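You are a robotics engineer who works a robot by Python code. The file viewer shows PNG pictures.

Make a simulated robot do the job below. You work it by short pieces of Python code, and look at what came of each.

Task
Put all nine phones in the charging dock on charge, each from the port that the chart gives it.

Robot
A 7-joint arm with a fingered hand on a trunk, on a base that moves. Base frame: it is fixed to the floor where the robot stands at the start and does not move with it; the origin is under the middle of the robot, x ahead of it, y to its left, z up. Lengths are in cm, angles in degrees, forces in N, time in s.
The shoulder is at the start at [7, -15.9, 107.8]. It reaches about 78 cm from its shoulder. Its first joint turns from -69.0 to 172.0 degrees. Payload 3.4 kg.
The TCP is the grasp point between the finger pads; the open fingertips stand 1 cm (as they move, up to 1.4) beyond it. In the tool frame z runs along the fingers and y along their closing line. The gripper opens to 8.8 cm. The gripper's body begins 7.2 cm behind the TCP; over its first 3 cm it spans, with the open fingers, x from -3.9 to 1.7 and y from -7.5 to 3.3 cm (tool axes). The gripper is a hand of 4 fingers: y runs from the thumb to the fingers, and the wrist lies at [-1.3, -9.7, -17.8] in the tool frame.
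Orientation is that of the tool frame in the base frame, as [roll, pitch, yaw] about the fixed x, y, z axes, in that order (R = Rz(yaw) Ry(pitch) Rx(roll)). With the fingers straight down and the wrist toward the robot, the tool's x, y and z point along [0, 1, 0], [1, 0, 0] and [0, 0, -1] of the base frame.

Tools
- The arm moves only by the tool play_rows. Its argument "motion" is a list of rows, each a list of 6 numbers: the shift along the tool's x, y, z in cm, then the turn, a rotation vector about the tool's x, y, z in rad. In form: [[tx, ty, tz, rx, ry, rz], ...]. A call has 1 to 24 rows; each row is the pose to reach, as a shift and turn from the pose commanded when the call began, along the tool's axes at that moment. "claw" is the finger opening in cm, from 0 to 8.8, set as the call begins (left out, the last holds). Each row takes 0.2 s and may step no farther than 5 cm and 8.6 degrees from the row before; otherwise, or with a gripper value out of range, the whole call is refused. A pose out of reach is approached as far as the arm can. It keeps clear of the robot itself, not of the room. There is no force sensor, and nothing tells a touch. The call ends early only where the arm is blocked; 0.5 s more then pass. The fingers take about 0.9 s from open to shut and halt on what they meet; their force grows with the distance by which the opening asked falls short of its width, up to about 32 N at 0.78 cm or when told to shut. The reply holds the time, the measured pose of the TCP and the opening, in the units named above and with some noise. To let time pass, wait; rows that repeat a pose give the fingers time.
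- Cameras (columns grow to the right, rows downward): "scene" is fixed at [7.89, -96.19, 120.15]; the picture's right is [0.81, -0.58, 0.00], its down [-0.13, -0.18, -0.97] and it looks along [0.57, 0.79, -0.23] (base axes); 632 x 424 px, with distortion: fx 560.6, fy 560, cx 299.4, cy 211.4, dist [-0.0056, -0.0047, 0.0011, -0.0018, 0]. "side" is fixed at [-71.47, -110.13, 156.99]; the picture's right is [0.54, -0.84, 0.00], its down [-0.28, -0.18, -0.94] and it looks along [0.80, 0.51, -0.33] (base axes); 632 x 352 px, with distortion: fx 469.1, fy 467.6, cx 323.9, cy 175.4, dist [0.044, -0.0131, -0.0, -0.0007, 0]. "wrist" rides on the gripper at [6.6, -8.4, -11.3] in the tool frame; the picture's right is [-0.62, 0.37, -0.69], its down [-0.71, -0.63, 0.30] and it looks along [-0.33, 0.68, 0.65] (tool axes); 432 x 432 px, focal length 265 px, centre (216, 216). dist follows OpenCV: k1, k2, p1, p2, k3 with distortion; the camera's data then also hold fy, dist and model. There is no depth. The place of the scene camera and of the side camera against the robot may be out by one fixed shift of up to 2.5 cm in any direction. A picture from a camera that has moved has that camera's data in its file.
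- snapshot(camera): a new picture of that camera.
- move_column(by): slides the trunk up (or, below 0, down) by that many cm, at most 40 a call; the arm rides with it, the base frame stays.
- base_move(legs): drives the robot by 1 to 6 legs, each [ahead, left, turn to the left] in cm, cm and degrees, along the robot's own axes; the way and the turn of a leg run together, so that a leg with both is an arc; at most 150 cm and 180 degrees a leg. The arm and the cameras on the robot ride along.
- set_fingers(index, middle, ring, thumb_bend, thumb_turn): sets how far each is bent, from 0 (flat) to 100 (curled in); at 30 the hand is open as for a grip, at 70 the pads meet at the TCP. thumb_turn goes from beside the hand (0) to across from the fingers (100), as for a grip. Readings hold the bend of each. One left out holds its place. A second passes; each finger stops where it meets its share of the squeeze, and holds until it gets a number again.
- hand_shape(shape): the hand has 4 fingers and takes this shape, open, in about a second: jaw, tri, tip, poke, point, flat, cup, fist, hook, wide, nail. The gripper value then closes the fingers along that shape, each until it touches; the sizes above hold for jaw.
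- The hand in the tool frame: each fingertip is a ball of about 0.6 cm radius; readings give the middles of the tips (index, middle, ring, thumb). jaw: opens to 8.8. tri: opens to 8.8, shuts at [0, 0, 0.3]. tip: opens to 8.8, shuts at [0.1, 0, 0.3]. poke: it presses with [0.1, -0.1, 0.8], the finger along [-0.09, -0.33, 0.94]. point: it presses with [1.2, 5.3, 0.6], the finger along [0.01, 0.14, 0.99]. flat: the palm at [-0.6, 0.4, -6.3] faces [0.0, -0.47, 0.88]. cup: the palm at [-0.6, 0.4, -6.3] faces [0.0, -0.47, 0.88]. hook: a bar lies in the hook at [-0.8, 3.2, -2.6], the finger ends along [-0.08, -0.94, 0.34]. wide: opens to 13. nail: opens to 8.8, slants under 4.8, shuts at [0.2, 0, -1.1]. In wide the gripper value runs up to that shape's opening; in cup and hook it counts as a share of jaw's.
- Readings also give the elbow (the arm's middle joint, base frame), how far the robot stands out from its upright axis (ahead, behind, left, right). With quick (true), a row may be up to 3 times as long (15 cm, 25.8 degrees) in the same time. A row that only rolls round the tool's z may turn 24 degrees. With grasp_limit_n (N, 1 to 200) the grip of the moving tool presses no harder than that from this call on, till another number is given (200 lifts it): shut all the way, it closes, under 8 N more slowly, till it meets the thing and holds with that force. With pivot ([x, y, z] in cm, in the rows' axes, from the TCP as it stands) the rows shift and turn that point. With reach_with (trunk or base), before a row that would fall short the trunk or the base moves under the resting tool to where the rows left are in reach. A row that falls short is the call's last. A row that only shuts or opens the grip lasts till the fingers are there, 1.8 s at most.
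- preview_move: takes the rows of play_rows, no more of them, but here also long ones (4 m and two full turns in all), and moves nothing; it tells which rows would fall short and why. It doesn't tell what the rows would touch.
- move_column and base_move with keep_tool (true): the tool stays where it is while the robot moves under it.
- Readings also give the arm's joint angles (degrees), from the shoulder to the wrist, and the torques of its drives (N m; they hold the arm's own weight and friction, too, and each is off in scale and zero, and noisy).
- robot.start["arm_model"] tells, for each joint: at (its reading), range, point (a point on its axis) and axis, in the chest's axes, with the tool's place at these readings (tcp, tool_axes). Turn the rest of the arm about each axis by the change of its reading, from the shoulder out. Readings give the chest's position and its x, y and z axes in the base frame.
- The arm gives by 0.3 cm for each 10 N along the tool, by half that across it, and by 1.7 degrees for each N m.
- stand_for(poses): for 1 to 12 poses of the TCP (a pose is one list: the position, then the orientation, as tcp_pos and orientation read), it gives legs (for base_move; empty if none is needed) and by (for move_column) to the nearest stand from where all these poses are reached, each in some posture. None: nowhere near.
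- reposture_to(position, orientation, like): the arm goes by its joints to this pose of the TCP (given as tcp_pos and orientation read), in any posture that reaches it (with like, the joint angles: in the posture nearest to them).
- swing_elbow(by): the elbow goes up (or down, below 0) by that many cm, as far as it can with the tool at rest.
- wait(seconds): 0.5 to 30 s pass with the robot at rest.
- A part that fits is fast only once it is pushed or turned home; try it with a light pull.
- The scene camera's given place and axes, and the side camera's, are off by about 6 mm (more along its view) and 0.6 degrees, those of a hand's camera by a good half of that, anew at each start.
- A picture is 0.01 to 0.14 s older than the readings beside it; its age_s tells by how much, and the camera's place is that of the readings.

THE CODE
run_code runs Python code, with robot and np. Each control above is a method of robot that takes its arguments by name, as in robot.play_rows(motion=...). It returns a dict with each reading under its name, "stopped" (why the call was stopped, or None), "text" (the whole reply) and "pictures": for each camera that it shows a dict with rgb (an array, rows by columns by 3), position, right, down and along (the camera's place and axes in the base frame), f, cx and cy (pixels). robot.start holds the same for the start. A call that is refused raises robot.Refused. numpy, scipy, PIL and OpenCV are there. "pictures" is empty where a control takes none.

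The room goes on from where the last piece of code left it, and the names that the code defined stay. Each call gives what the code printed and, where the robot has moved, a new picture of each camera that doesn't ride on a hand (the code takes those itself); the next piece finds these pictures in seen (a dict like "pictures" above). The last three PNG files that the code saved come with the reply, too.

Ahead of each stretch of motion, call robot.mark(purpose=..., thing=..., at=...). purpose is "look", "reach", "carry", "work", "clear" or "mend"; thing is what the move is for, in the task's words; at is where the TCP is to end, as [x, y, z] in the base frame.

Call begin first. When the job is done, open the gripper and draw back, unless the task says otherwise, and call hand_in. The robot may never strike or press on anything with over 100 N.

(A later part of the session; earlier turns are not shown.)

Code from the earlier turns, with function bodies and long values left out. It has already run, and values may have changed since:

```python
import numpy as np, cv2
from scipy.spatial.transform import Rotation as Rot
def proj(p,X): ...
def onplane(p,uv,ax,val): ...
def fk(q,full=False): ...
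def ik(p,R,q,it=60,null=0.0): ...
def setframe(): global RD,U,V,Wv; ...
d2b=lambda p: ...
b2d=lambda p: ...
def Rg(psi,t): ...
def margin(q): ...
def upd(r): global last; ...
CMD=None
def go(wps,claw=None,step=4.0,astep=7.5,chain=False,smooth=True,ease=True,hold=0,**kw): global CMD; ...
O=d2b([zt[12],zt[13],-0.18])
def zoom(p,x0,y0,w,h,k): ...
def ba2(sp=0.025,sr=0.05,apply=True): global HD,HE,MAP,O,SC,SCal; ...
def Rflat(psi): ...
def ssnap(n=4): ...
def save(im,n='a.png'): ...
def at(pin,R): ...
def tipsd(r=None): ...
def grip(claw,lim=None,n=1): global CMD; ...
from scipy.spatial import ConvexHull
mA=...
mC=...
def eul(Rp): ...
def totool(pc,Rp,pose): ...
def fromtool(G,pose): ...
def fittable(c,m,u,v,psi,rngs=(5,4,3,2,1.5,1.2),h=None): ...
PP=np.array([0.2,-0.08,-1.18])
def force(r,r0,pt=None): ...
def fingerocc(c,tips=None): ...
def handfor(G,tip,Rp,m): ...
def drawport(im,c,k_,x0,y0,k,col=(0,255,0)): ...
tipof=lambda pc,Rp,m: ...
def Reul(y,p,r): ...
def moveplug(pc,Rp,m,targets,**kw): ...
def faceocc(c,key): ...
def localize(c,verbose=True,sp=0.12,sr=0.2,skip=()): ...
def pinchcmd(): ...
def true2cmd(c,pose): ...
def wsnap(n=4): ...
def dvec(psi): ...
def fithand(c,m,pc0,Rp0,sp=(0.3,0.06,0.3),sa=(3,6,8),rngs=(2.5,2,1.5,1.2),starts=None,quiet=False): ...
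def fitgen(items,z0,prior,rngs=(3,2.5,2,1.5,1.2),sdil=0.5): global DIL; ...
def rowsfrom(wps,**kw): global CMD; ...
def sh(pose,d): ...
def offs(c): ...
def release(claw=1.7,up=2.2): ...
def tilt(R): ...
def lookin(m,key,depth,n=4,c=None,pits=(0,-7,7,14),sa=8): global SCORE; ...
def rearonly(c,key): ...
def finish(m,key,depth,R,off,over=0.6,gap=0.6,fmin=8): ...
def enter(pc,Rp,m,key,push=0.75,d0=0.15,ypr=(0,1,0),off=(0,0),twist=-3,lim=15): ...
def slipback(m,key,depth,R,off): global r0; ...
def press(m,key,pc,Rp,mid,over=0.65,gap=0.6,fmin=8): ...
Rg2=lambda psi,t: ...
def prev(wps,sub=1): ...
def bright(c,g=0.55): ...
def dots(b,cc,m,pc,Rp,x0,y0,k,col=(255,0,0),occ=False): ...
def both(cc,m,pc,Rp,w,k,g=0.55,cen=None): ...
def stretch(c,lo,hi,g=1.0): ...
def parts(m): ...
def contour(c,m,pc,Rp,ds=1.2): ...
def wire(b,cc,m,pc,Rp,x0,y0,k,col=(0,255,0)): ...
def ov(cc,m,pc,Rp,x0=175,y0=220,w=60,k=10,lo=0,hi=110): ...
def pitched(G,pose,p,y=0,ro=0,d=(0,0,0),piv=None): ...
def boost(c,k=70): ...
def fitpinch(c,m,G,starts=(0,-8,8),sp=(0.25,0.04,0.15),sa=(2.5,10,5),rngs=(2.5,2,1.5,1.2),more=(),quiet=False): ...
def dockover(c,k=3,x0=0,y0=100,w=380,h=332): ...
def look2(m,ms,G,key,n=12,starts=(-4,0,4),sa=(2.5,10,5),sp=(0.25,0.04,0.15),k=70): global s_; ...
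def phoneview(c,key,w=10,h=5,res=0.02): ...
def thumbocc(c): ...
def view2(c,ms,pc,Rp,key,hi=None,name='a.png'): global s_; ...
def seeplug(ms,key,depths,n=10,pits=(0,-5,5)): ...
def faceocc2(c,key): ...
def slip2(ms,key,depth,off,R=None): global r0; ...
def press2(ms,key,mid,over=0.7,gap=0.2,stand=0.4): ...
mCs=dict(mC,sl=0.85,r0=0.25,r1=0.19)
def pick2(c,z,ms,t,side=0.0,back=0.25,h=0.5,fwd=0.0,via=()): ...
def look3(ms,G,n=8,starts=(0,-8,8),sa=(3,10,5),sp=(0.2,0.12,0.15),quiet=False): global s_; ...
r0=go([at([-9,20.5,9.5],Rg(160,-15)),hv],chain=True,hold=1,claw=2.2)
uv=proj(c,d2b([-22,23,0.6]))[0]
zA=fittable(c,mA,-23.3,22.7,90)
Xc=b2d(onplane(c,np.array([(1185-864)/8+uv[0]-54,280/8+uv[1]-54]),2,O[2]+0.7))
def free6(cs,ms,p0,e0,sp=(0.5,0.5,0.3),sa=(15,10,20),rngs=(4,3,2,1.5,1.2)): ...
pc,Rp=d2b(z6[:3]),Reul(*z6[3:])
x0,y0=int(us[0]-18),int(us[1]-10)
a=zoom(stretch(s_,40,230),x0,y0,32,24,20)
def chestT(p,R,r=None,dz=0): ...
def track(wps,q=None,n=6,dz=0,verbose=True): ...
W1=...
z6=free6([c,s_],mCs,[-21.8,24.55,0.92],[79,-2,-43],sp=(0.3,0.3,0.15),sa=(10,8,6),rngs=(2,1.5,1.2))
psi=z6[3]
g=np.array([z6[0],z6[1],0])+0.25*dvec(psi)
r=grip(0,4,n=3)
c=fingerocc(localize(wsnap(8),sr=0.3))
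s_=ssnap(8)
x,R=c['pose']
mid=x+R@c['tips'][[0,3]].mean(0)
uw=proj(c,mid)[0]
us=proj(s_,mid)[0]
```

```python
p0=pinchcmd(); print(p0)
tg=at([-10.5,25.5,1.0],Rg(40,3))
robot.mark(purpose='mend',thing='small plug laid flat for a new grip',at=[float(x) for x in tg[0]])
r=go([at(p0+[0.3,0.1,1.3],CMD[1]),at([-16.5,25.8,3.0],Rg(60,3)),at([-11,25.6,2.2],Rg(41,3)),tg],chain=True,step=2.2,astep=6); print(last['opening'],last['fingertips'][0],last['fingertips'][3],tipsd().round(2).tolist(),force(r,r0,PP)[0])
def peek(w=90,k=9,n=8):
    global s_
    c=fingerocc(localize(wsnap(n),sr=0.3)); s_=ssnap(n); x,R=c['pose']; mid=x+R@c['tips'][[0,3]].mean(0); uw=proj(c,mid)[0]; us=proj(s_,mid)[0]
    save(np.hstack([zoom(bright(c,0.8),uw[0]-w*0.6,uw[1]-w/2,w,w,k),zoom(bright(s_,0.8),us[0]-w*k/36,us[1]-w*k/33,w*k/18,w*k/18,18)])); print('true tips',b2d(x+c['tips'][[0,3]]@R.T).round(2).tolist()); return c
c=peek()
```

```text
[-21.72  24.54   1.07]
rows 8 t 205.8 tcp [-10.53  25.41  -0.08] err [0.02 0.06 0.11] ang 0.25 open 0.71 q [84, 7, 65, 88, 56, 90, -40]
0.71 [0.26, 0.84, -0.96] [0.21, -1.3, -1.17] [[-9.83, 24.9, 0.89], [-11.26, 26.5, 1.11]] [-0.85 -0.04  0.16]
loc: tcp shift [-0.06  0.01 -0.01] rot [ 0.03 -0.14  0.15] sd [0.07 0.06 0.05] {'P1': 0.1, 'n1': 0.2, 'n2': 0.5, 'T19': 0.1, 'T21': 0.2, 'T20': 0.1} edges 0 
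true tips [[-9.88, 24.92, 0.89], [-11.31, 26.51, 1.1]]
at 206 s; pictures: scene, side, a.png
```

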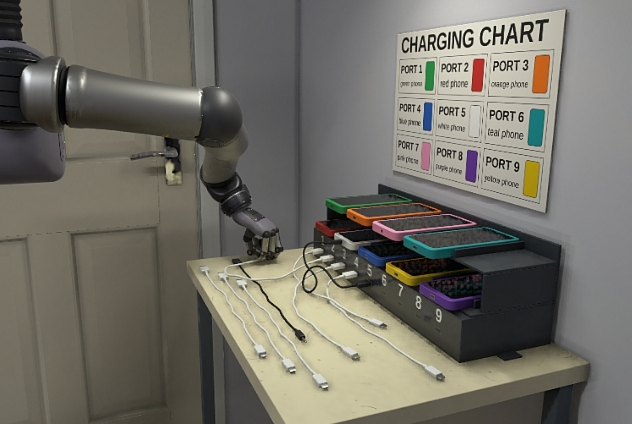

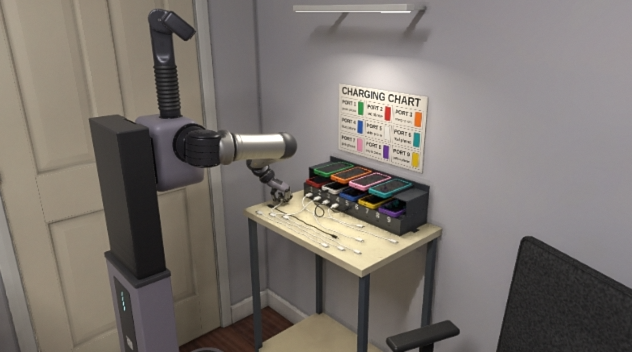

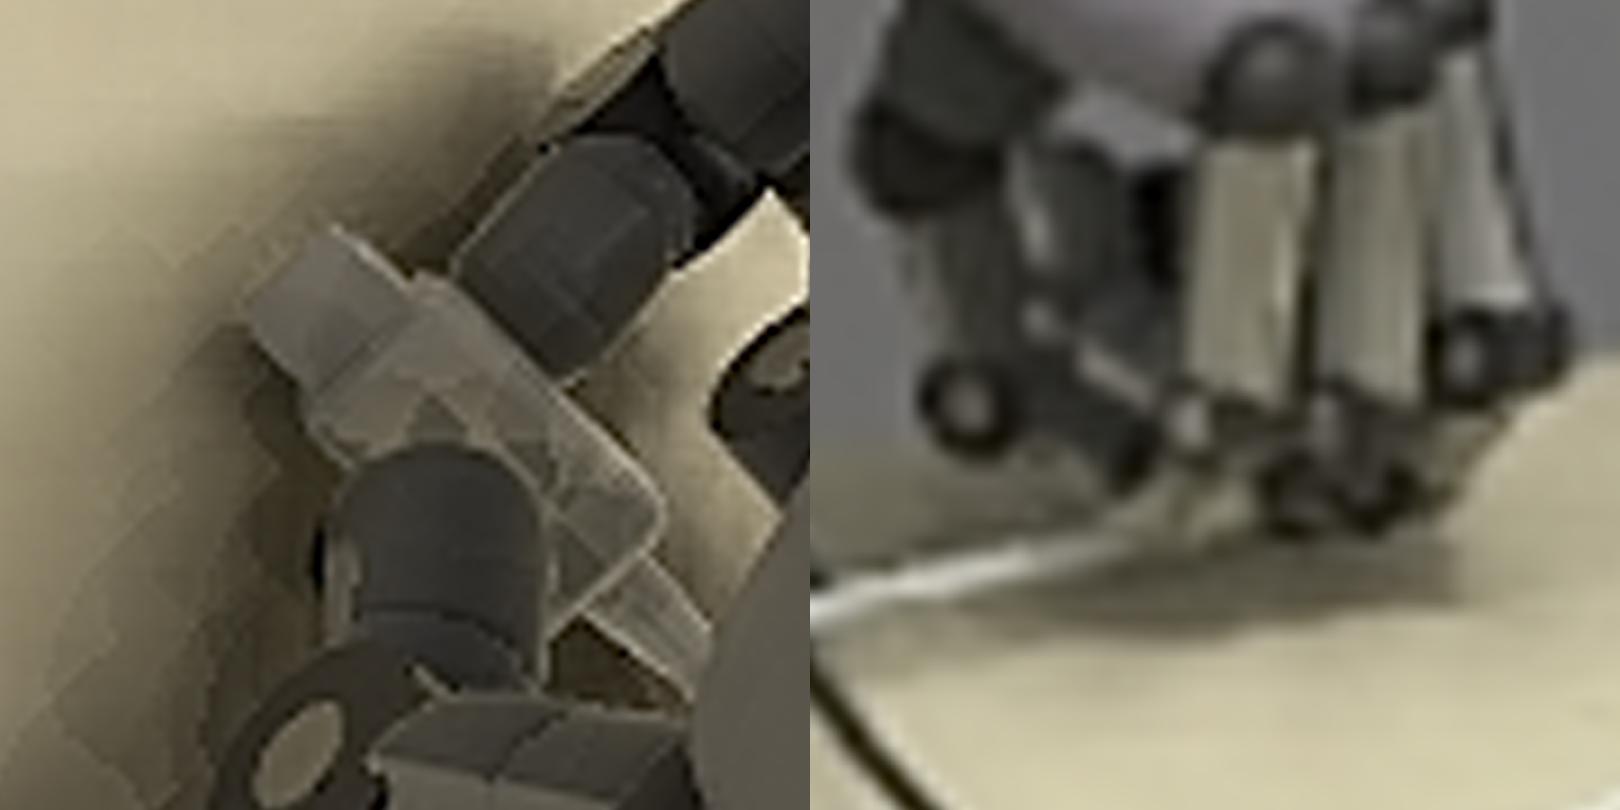

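```python
s=CMD
r=rowsfrom([s,sh(s,[0,0,0.0]),sh(s,[0,0,0.0])],claw=2.2)
c=peek(100,8)
```

```text
loc: tcp shift [0.02 0.04 0.02] rot [-0.01 -0.13  0.09] sd [0.07 0.06 0.05] {'P1': 0.1, 'n1': 0.2, 'n2': 0.5, 'T19': 0.1, 'T21': 0.1, 'T20': 0.1} edges 0 
true tips [[-9.3, 24.17, 0.89], [-11.58, 26.88, 1.17]]
at 207 s; pictures: scene, side, a.png
```

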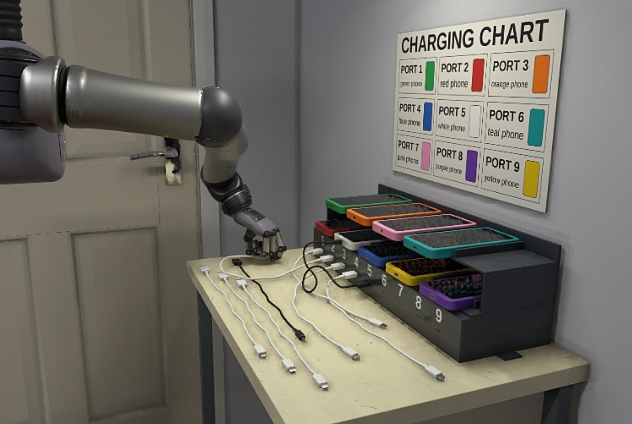

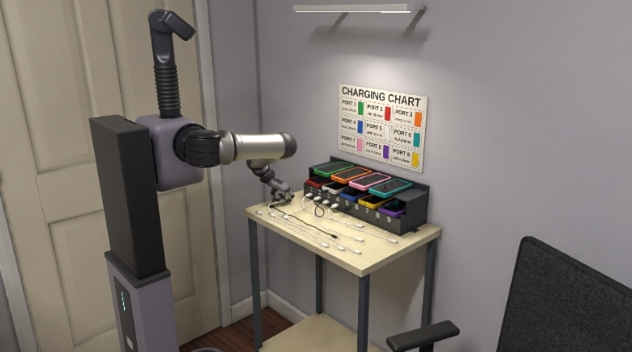

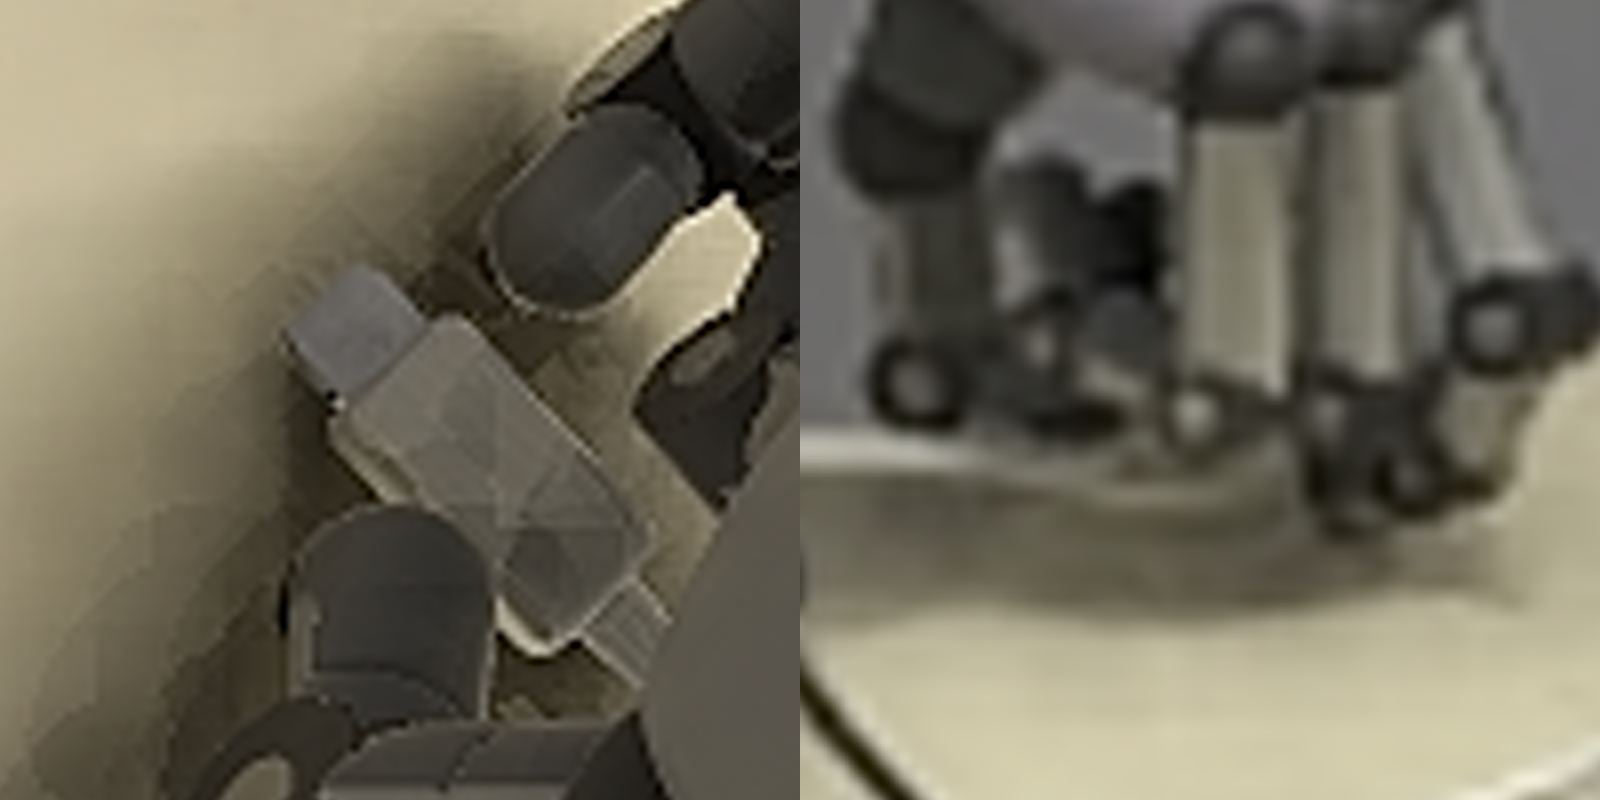

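```python
x,R=c['pose']; mid=b2d(x+R@c['tips'][[0,3]].mean(0))
uw=proj(c,d2b(mid))[0]; Xc=b2d(onplane(c,np.array([uw[0]-60+490/8,uw[1]-50+485/8]),2,O[2]+0.42)); print(Xc,mid)
for e0 in ([30,0,0],[30,-8,-20]):
    z6=free6([c],mCs,Xc,e0,sp=(0.5,0.5,0.12),sa=(15,8,15))
z6=free6([c],mCs,Xc,[30,-3,-8],sp=(0.5,0.5,0.12),sa=(15,8,15))
pc,Rp=d2b(z6[:3]),Reul(*z6[3:]); uw=proj(c,pc)[0]; us=proj(s_,pc)[0]; x0,y0=int(us[0]-62),int(us[1]-20); a=zoom(stretch(s_,20,230),x0,y0,90,48,10)
save(np.hstack([ov(c,mCs,pc,Rp,x0=int(uw[0]-38),y0=int(uw[1]-36),w=80,k=6,hi=200),np.vstack([a,dots(a.copy(),s_,mCs,pc,Rp,x0,y0,10)])]))
```

```text
[-10.98  25.06   0.42] [-10.44  25.53   1.03]
[-10.86  25.11   0.43  34.09  -1.84  -8.56] sd [0.02 0.07 0.08 3.16 3.82 7.  ] rms 0.06 dil 0.61
[-10.87  25.11   0.43  28.05  -8.85 -22.02] sd [0.02 0.07 0.07 3.   3.66 8.42] rms 0.13 dil 0.51
[-10.87  25.11   0.43  31.63  -5.   -12.17] sd [0.03 0.07 0.08 3.46 4.28 8.59] rms 0.06 dil 0.52
at 207 s; pictures: a.png
```

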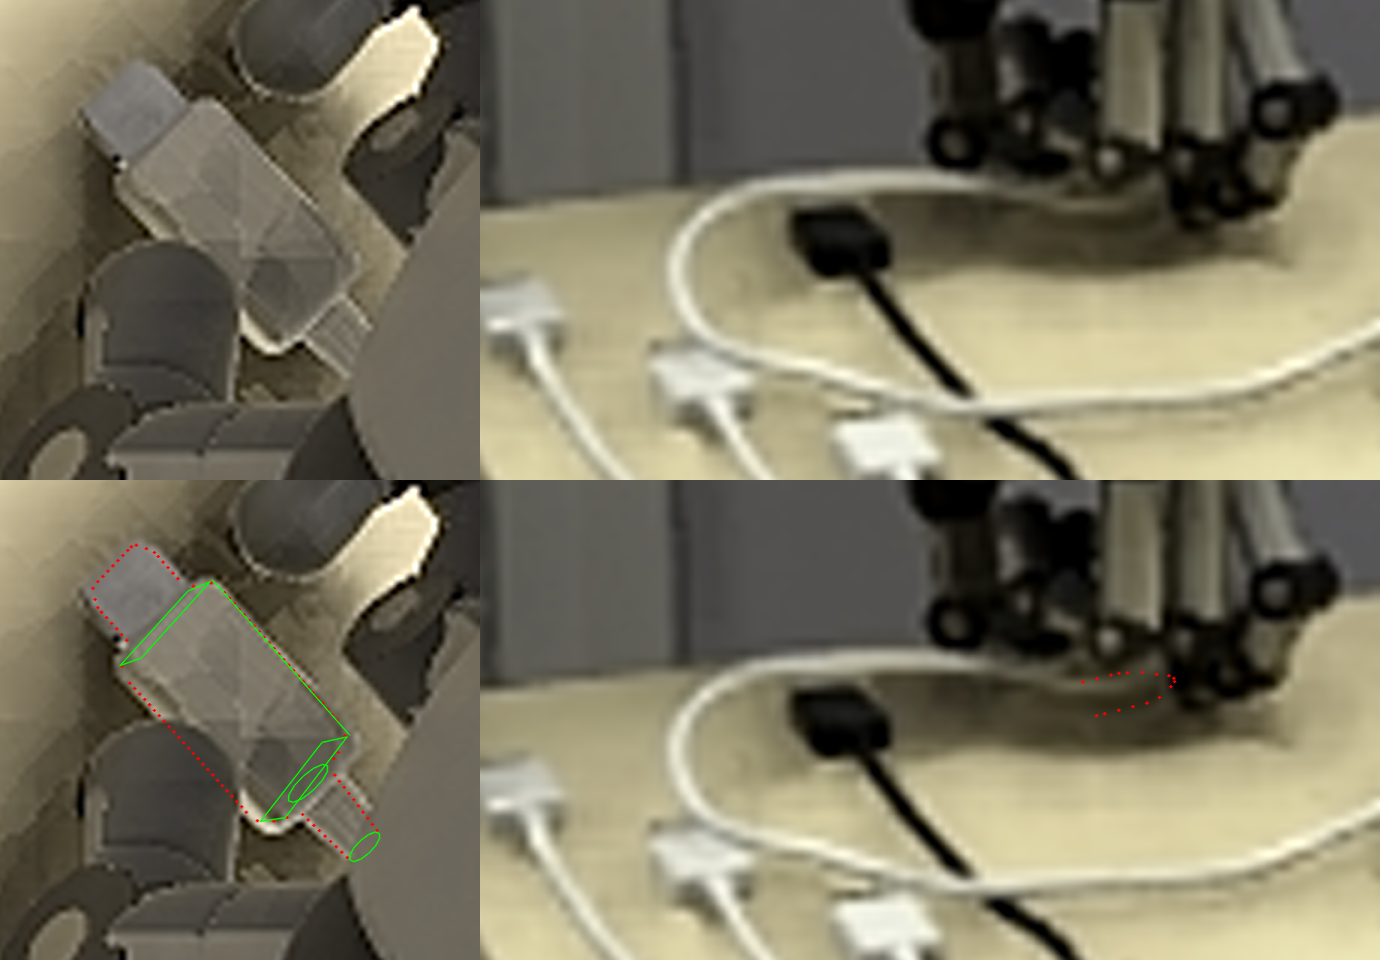

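```python
mC=dict(mC,L=2.19,W=1.26,T=0.65,w=0.82,t=0.26,l=0.68); mCs=dict(mC,sl=0.85,r0=0.28,r1=0.21)
x,R=c['pose']; ut=proj(c,x+c['tips'][3]@R.T)[0]
o0=np.array([int(uw[0]-38),int(uw[1]-36)])
c['occ']=[o0+np.array([[80,330],[100,262],[165,236],[228,262],[242,320],[238,400],[345,398],[352,370],[430,240],[480,200],[480,480],[80,480]])/6.]; boost(c,90)
for h_,e0 in ((0.45,[30,-5,-8]),(0.7,[28,-16,-8]),(0.9,[28,-25,-8]),(0.7,[28,-16,-25]),(0.7,[35,-16,5])):
    Xc=b2d(onplane(c,o0+np.array([232,225])/6.,2,O[2]+h_)); z6=free6([c],mCs,Xc,e0,sp=(0.5,0.5,0.4),sa=(15,12,15),rngs=(3,2,1.5,1.2,1.2)); print('  tip',tipof(d2b(z6[:3]),Reul(*z6[3:]),mC))
    if h_==0.7 and e0[2]==-8: zb=z6
z6=zb; pc,Rp=d2b(z6[:3]),Reul(*z6[3:]); us=proj(s_,pc)[0]; x0,y0=int(us[0]-22),int(us[1]-12); a=zoom(stretch(s_,20,170),x0,y0,40,24,20)
save(np.hstack([ov(c,mCs,pc,Rp,x0=o0[0],y0=o0[1],w=80,k=6,lo=20,hi=160),np.vstack([a,dots(a.copy(),s_,mCs,pc,Rp,x0,y0,20)])]))
```

```text
[-10.9   25.15   0.51  28.94  -8.96  -2.31] sd [0.02 0.12 0.13 2.61 3.1  4.28] rms 0.20 dil 0.51
  tip [-9.37 26.    0.24]
[-10.92  25.27   0.64  26.17 -12.16  -4.81] sd [0.02 0.11 0.12 2.61 3.05 4.54] rms 0.22 dil 0.32
  tip [-9.36 26.03  0.27]
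[-10.93  25.37   0.76  23.34 -15.31  -6.91] sd [0.01 0.11 0.12 2.17 2.45 4.5 ] rms 0.24 dil 0.16
  tip [-9.35 26.05  0.29]
[-10.92  25.3    0.67  25.25 -13.53 -39.63] sd [0.02 0.11 0.12 3.23 3.75 4.57] rms 0.28 dil 0.13
  tip [-9.36 26.03  0.25]
[-10.91  25.22   0.6   27.93 -10.22  -1.25] sd [0.02 0.11 0.12 2.65 3.12 3.94] rms 0.18 dil 0.45
  tip [-9.37 26.04  0.28]
at 207 s; pictures: a.png
```

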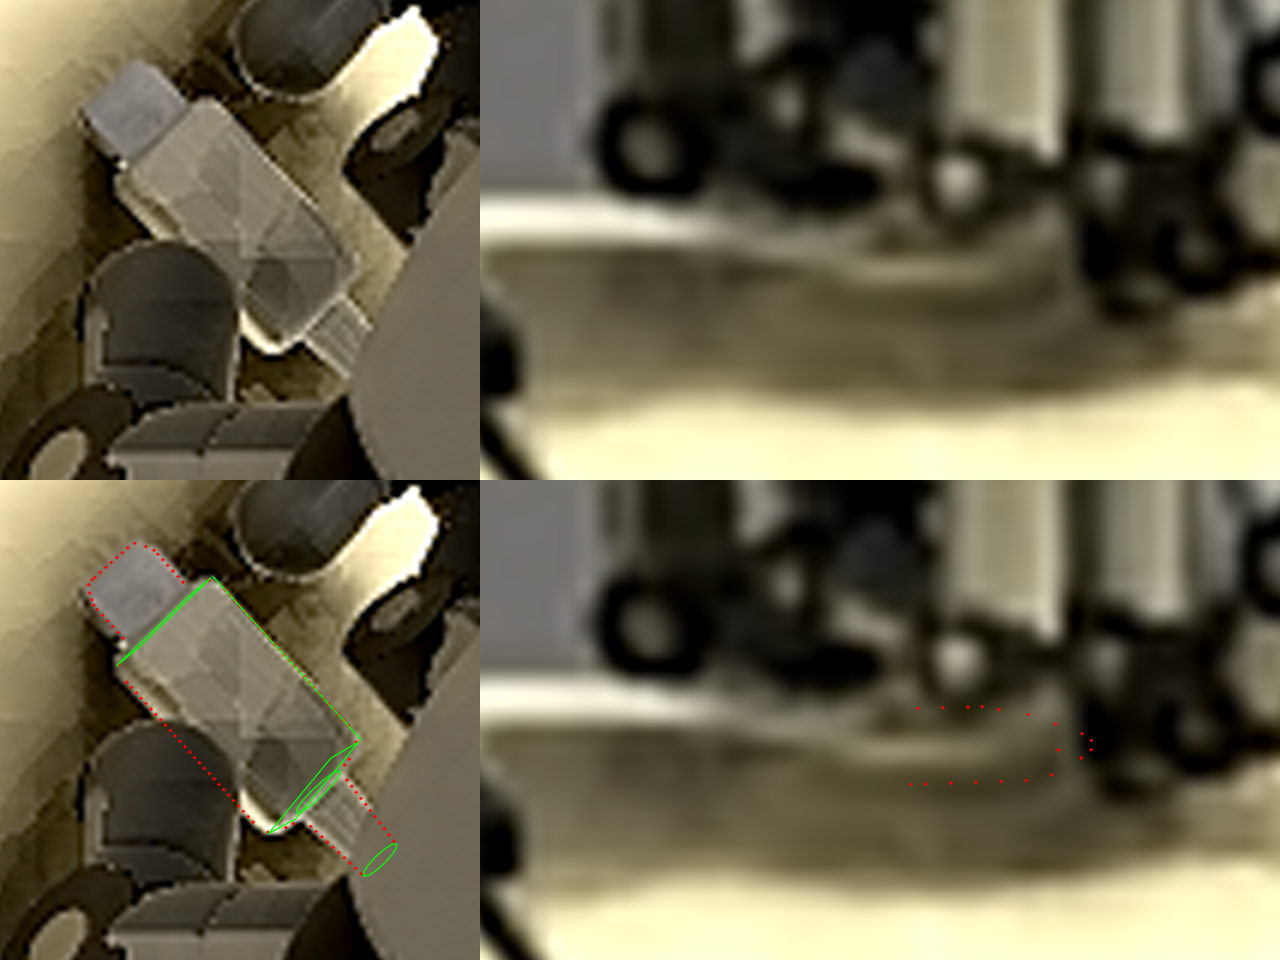

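```python
psi=26; R=Rg(psi,3); g=np.array([-10.92,25.3,0])-0.2*dvec(psi)
r=go([true2cmd(c,at(g+[0,0,0.58],R))],step=0.4,astep=5,chain=True); print('down',tipsd().round(2).tolist(),force(r,r0,PP)[0])
r=grip(0,5,n=3); print(force(r,r0,PP)[0])
def see1(ms,pc0,Rp0,n=8,sp=(0.3,0.06,0.3),sa=(5,8,8),name='a.png',key=None):
    global s_
    c=fingerocc(localize(wsnap(n),sr=0.3)); x,R=c['pose']; mid=x+R@c['tips'][[0,3]].mean(0); boost(c,80)
    if callable(pc0): pc0,Rp0=pc0(c)
    pc0=pc0+R[:,1]*((mid-pc0)@R[:,1]); pc,Rp=fithand(c,ms,pc0,Rp0,sp=sp,sa=sa); G=totool(pc,Rp,c['pose'])
    print('tip',tipof(pc,Rp,ms),'ypr',eul(Rp),'pinch in plug frame',(mid-pc)@Rp,'dil %.2f'%DIL,'open',last['opening'])
    s_=ssnap(n); uw=proj(c,pc+Rp[:,0]*0.4)[0]; us=proj(s_,pc)[0]; x0,y0=int(us[0]-22),int(us[1]-12); a=zoom(bright(s_,0.75),x0,y0,44,27,20); b=dots(a.copy(),s_,ms,pc,Rp,x0,y0,20)
    w=ov(c,ms,pc,Rp,x0=int(uw[0]-48),y0=int(uw[1]-45),w=90,k=6,hi=220 if ms['l']<1.2 else 120)
    if key: drawport(w[540:],c,key,int(uw[0]-48),int(uw[1]-45),6,(0,255,255)); drawport(b,s_,key,x0,y0,20)
    save(np.hstack([w,np.vstack([a,b])]),name); return c,pc,Rp,G
c,pc,Rp,G=see1(mCs,d2b([-10.92,25.3,0.68]),Reul(26,-12,0))
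```

```text
rows 3 t 208.6 tcp [-11.21  25.28  -0.39] err [0.04 0.21 0.32] ang 0.32 open 2.22 q [82, 4, 67, 82, 61, 95, -31]
down [[-10.37, 23.88, 0.73], [-11.92, 27.0, 0.87]] [2.14 1.11 2.24]
grip t 209.8 None open 1.13 tips [0.28, 0.85, -1.16] [0.17, -1.35, -1.21] dock [[-10.67, 24.38, 0.7], [-11.74, 26.31, 0.75]]
[ 1.4  -0.62  0.82]
loc: tcp shift [ 0.02  0.08 -0.02] rot [-0.01 -0.15  0.24] sd [0.08 0.05 0.05] {'P1': 0.2, 'n1': 0.4, 'n2': 0.6, 'T21': 0.1, 'T19': 0.1, 'T20': 0.1} edges 0 
fit d [-0.   -0.01  0.19 -0.72  5.11  0.37] sd [2.91 2.65 1.92] rms 0.33 score 0.56
tip [-9.46 26.26  0.35] ypr [ 26.35 -17.11  -0.63] pinch in plug frame [-0.16  0.01 -0.21] dil -0.16 open 1.13
at 210 s; pictures: scene, side, a.png
```

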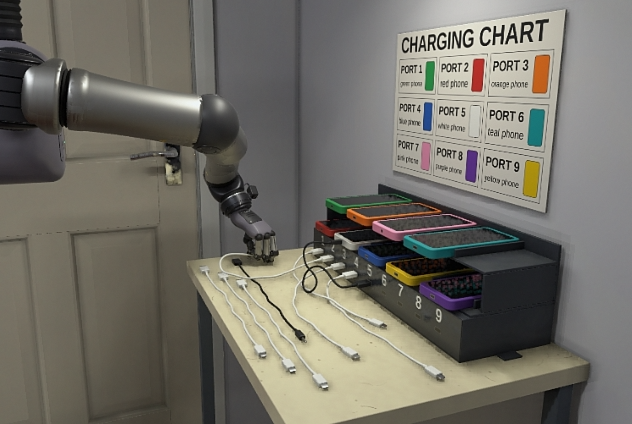

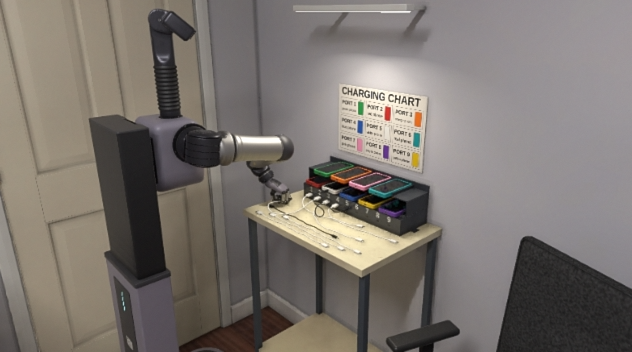

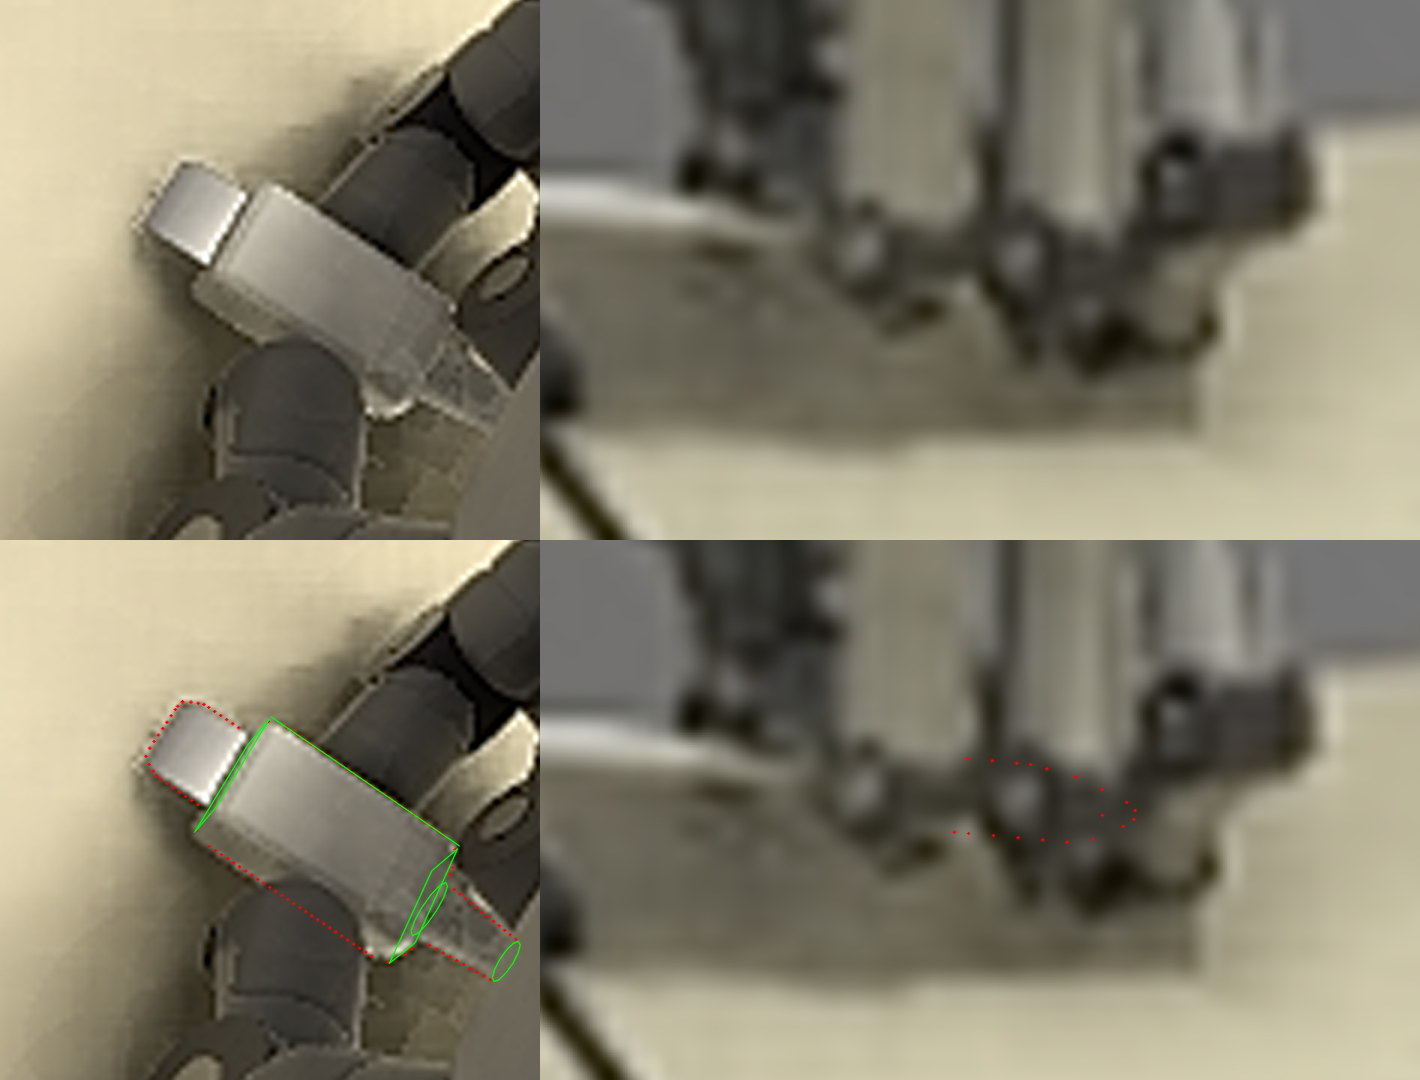

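```python
P=MAP['P1']; tg=handfor(G,P+[-1.6,0,0.08],Reul(0,1,0),mC); print(b2d(tg[0]),tilt(tg[1]))
robot.mark(purpose='carry',thing='small plug to the red phone',at=[float(x) for x in tg[0]])
p0=pinchcmd()
r0=go([at(p0+[0.1,0,1.5],CMD[1]),at([-7.5,21.5,6.3],Rg(10,16)),tg],chain=True,step=2.2,astep=5,hold=1)
c,pc,Rp,G2=see1(mCs,lambda c:fromtool(G,c['pose']),None,n=12,key='P1',sp=(0.3,0.04,0.3))
save(dockover(c,2,0,0,432,432),'b.png')
```

```text
[-3.95 18.97  5.9 ] 21.052197196510644
rows 9 t 212.1 tcp [-3.9  18.93  5.89] err [ 0.05 -0.04 -0.  ] ang 0.40 open 0.79 q [86, 11, 72, 79, 60, 100, -13]
loc: tcp shift [-0.01 -0.   -0.08] rot [-0.02 -0.11  0.04] sd [0.04 0.03 0.02] {'T24': 0.4, 'T21': 0.5} edges 77 0.28
fit d [ 0.04  0.   -0.09  0.71  1.18  2.41] sd [2.86 2.83 1.97] rms 0.35 score 0.58
tip [-2.14 19.21  7.11] ypr [ 2.5  -0.61  0.48] pinch in plug frame [-0.12  0.01 -0.14] dil -0.30 open 0.79
at 212 s; pictures: scene, side, a.png, b.png
```

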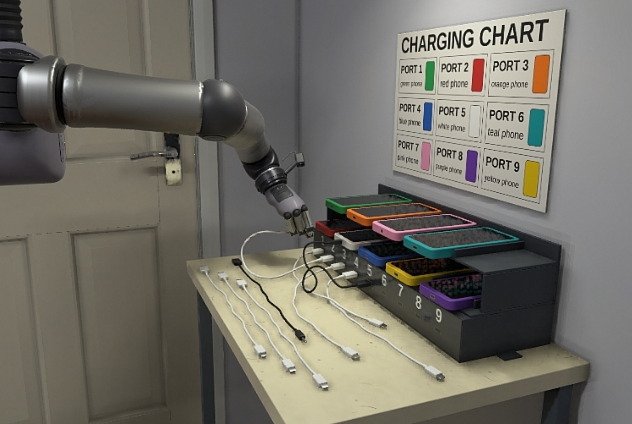

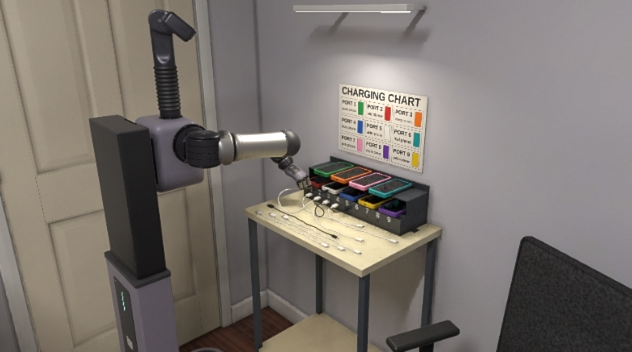

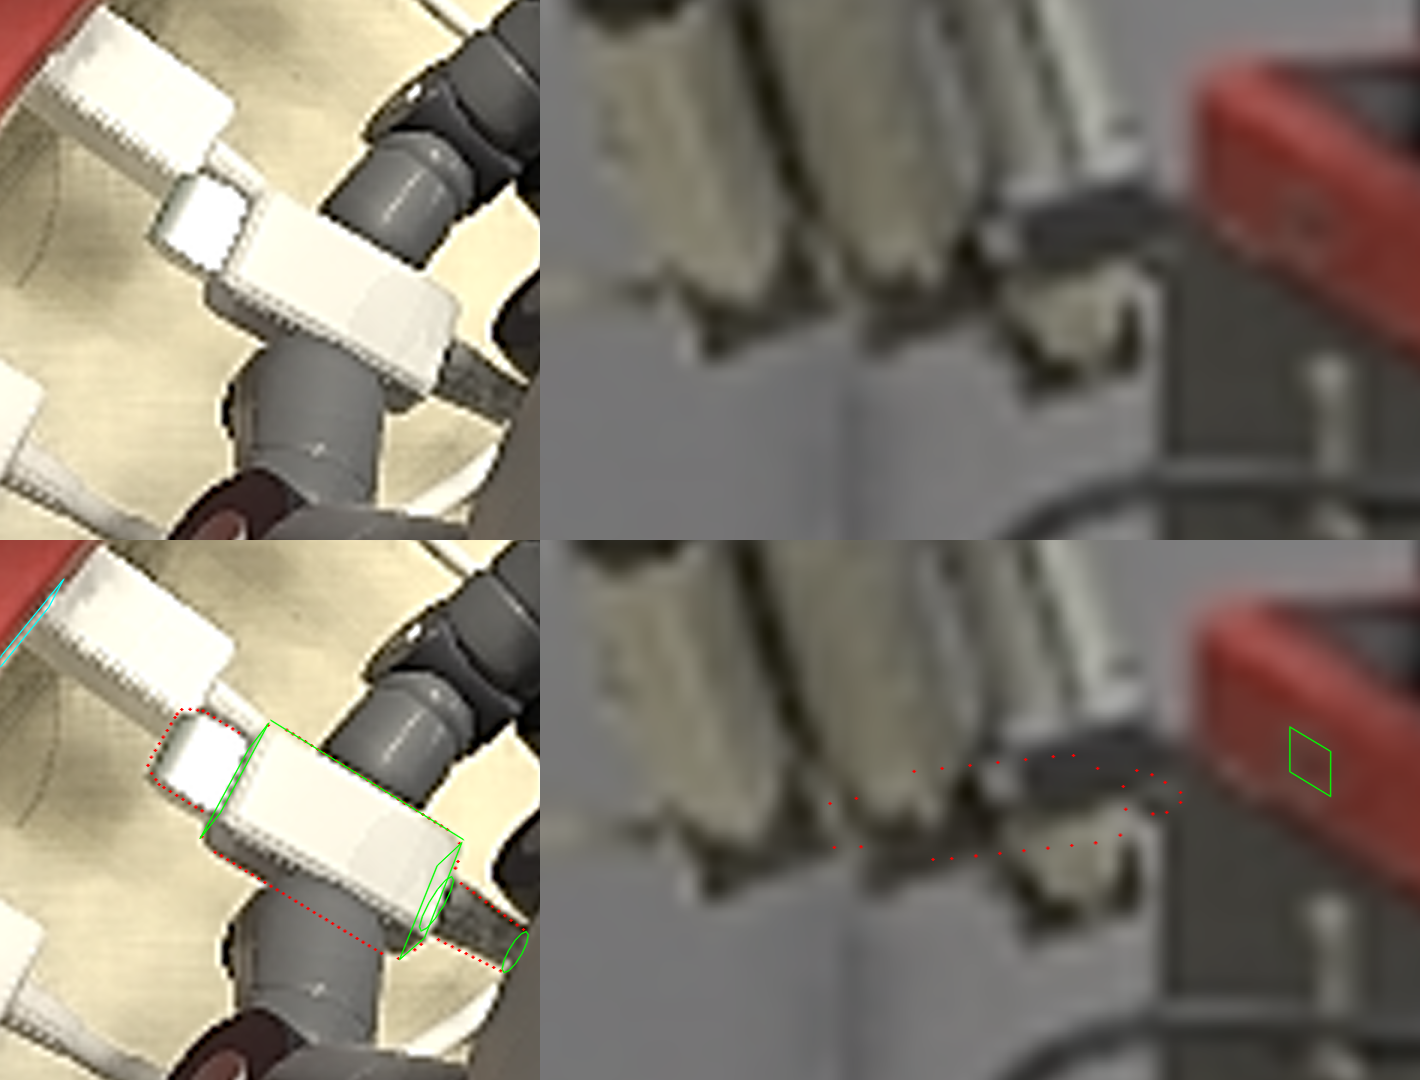

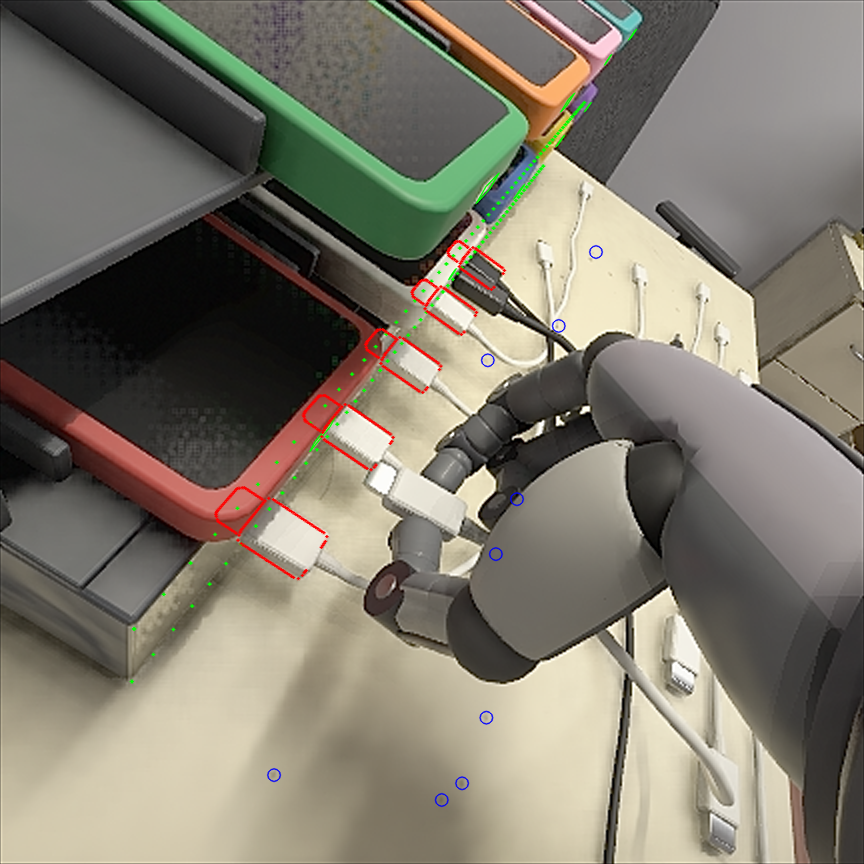

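```python
G=G2
robot.mark(purpose='work',thing='small plug into the red phone',at=[float(x) for x in handfor(G,P+[0.68,0,0],Reul(0,0,0),mC)[0]])
r0=moveplug(pc,Rp,mC,[(P+[-0.3,0,0.0],Reul(0,0,0))],step=0.5,astep=3,hold=1)
c,pc,Rp,G2=see1(mCs,lambda c:fromtool(G,c['pose']),None,n=16,key='P1',sp=(0.2,0.04,0.2),sa=(4,5,5))
```

```text
rows 4 t 213.4 tcp [-2.71 19.08  6.05] err [0.03 0.06 0.03] ang 0.15 open 0.76 q [86, 8, 73, 73, 60, 100, -13]
loc: tcp shift [-0.01 -0.03 -0.08] rot [-0.21 -0.16  0.02] sd [0.04 0.03 0.02] {'T24': 0.8, 'T23': 0.7} edges 84 0.28
fit d [ 0.01  0.    0.    0.71 -0.34 -1.97] sd [2.38 2.18 1.58] rms 0.36 score 0.54
tip [-0.95 19.2   7.31] ypr [-2.1   0.65  0.79] pinch in plug frame [-0.13 -0.   -0.14] dil -0.45 open 0.76
at 213 s; pictures: scene, side, a.png
```

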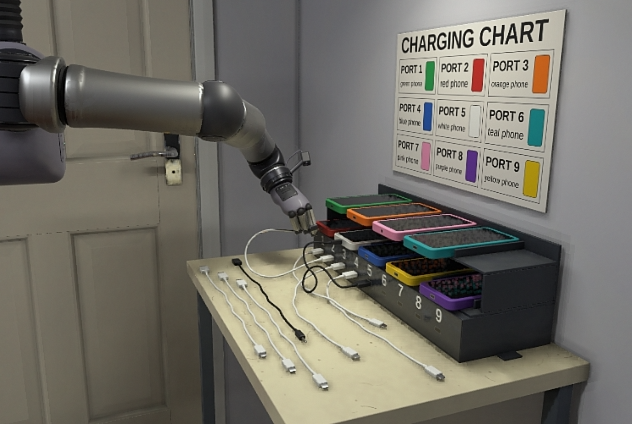

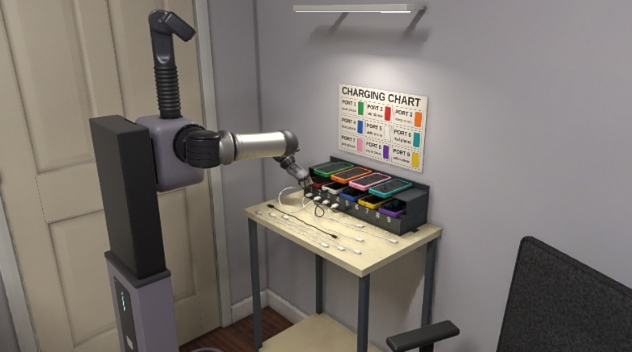

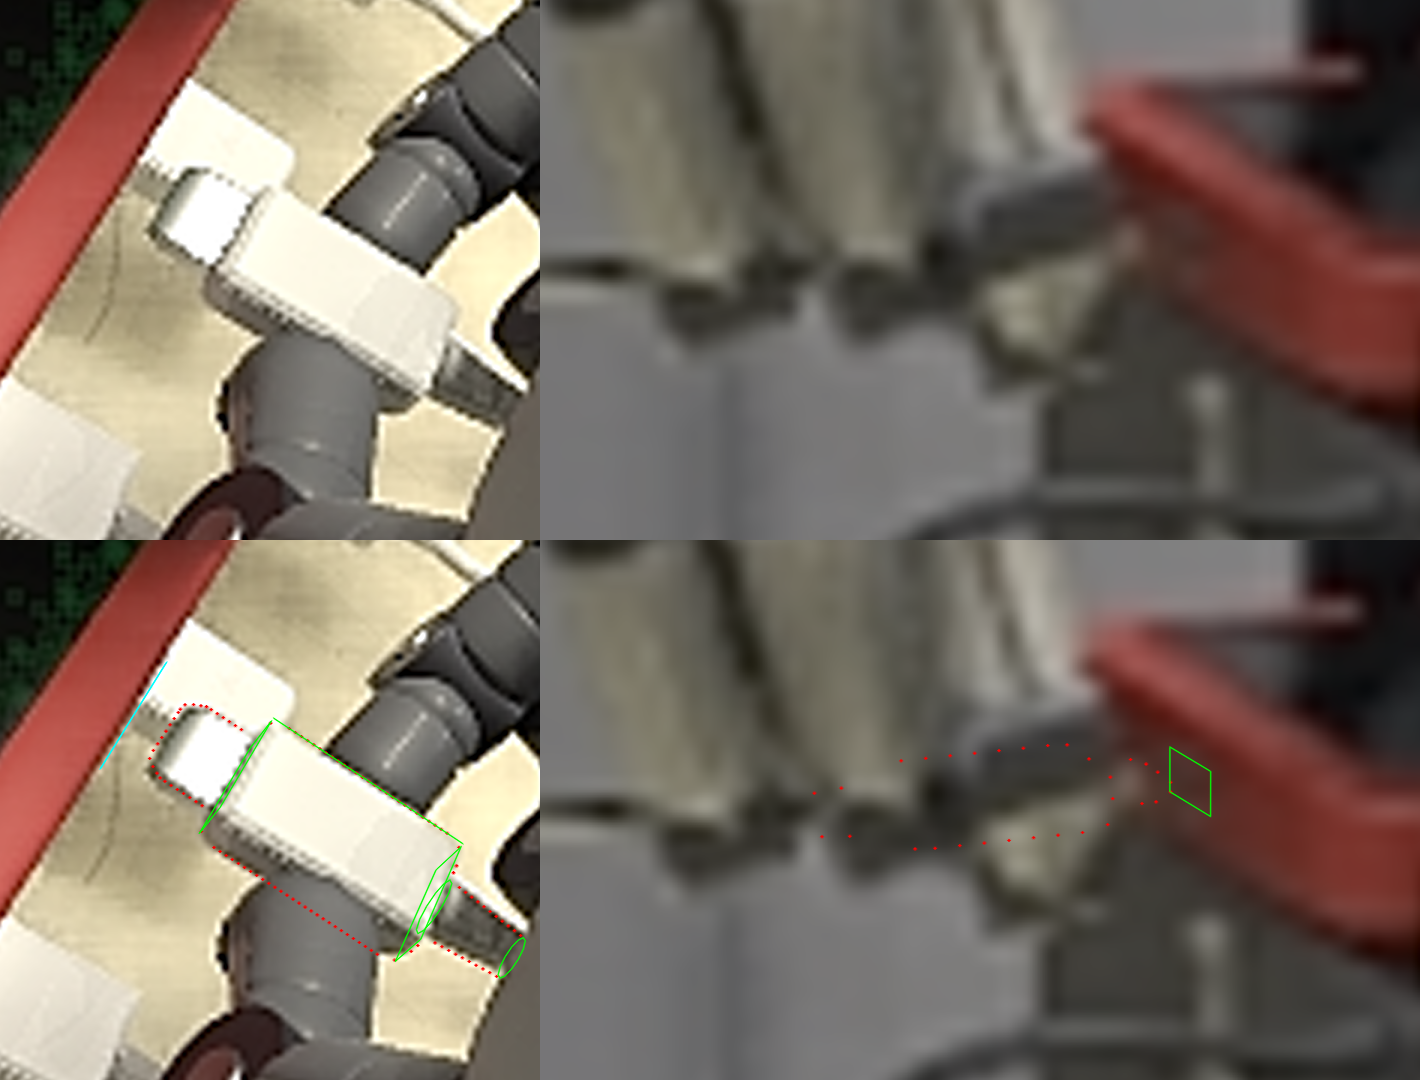

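```python
G=G2; OFF=offs(c); print(OFF)
ok=enter(pc,Rp,mC,'P1',push=0.85,d0=0.15,ypr=(-1,0.5,0),off=(0,0.02),twist=-1.5,lim=15)
def see2(ms,key,depths,n=10,pits=(0,-5,5),rear=False):
    global s_
    c=fingerocc(localize(wsnap(n),sr=0.3,skip=(key,))); boost(c,80); c=faceocc(c,key)
    X=d2b(MAP[key]); Pq=np.array([X+a*V+b*U+h*Wv for a in(-2,2) for b in(0.02,2) for h in(-0.5,0.6)]); uv=proj(c,Pq); c['occ'].append(uv[ConvexHull(uv).vertices])
    c,pc,Rp,G=lookin(ms,key,depths,c=c,pits=pits); x,R=c['pose']; tp=b2d(x+c['tips'][[0,3]]@R.T); print('tips',tp.round(2).tolist(),'open',last['opening'])
    s_=ssnap(n); uw=proj(c,pc+Rp[:,0]*0.0)[0]; us=proj(s_,pc)[0]; x0,y0=int(us[0]-22),int(us[1]-12); a=zoom(bright(s_,0.75),x0,y0,44,27,20); b=dots(a.copy(),s_,ms,pc,Rp,x0,y0,20)
    w=ov(c,ms,pc,Rp,x0=int(uw[0]-48),y0=int(uw[1]-45),w=90,k=6,hi=250 if ms['l']<1.2 else 140); drawport(w[540:],c,key,int(uw[0]-48),int(uw[1]-45),6,(0,255,255)); drawport(b,s_,key,x0,y0,20)
    save(np.hstack([w,np.vstack([a,b])])); return c,pc,Rp,tp.mean(0)
c,pc,Rp,mid=see2(mCs,'P1',[0.1,0.35,0.65])
```

```text
[-0.03 -0.03  0.04]
rows 1 t 214.0 tcp [-2.41 18.8   6.07] err [-0.13 -0.16  0.09] ang 0.35 open 0.76 q [86, 8, 72, 72, 60, 99, -15]
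mouth F [-2.11 -0.07  0.02]
rows 6 t 215.4 tcp [-1.81 19.    5.98] err [-0.38  0.05 -0.  ] ang 0.24 open 0.65 q [85, 6, 72, 69, 60, 100, -16]
F [-7.57 -0.82 -1.77]
loc: tcp shift [-0.01 -0.11 -0.01] rot [-0.33 -0.14  0.12] sd [0.04 0.03 0.03] {'T24': 0.2, 'T22': 0.1} edges 71 0.18
depth 0.35 tip [-0.29 19.18  7.26] ypr [ 3.37  1.75 -0.32] rear [-3.15 19.01  7.17] score 0.54
tips [[-1.91, 18.23, 7.17], [-2.12, 19.99, 7.12]] open 0.65
at 215 s; pictures: scene, side, a.png
```

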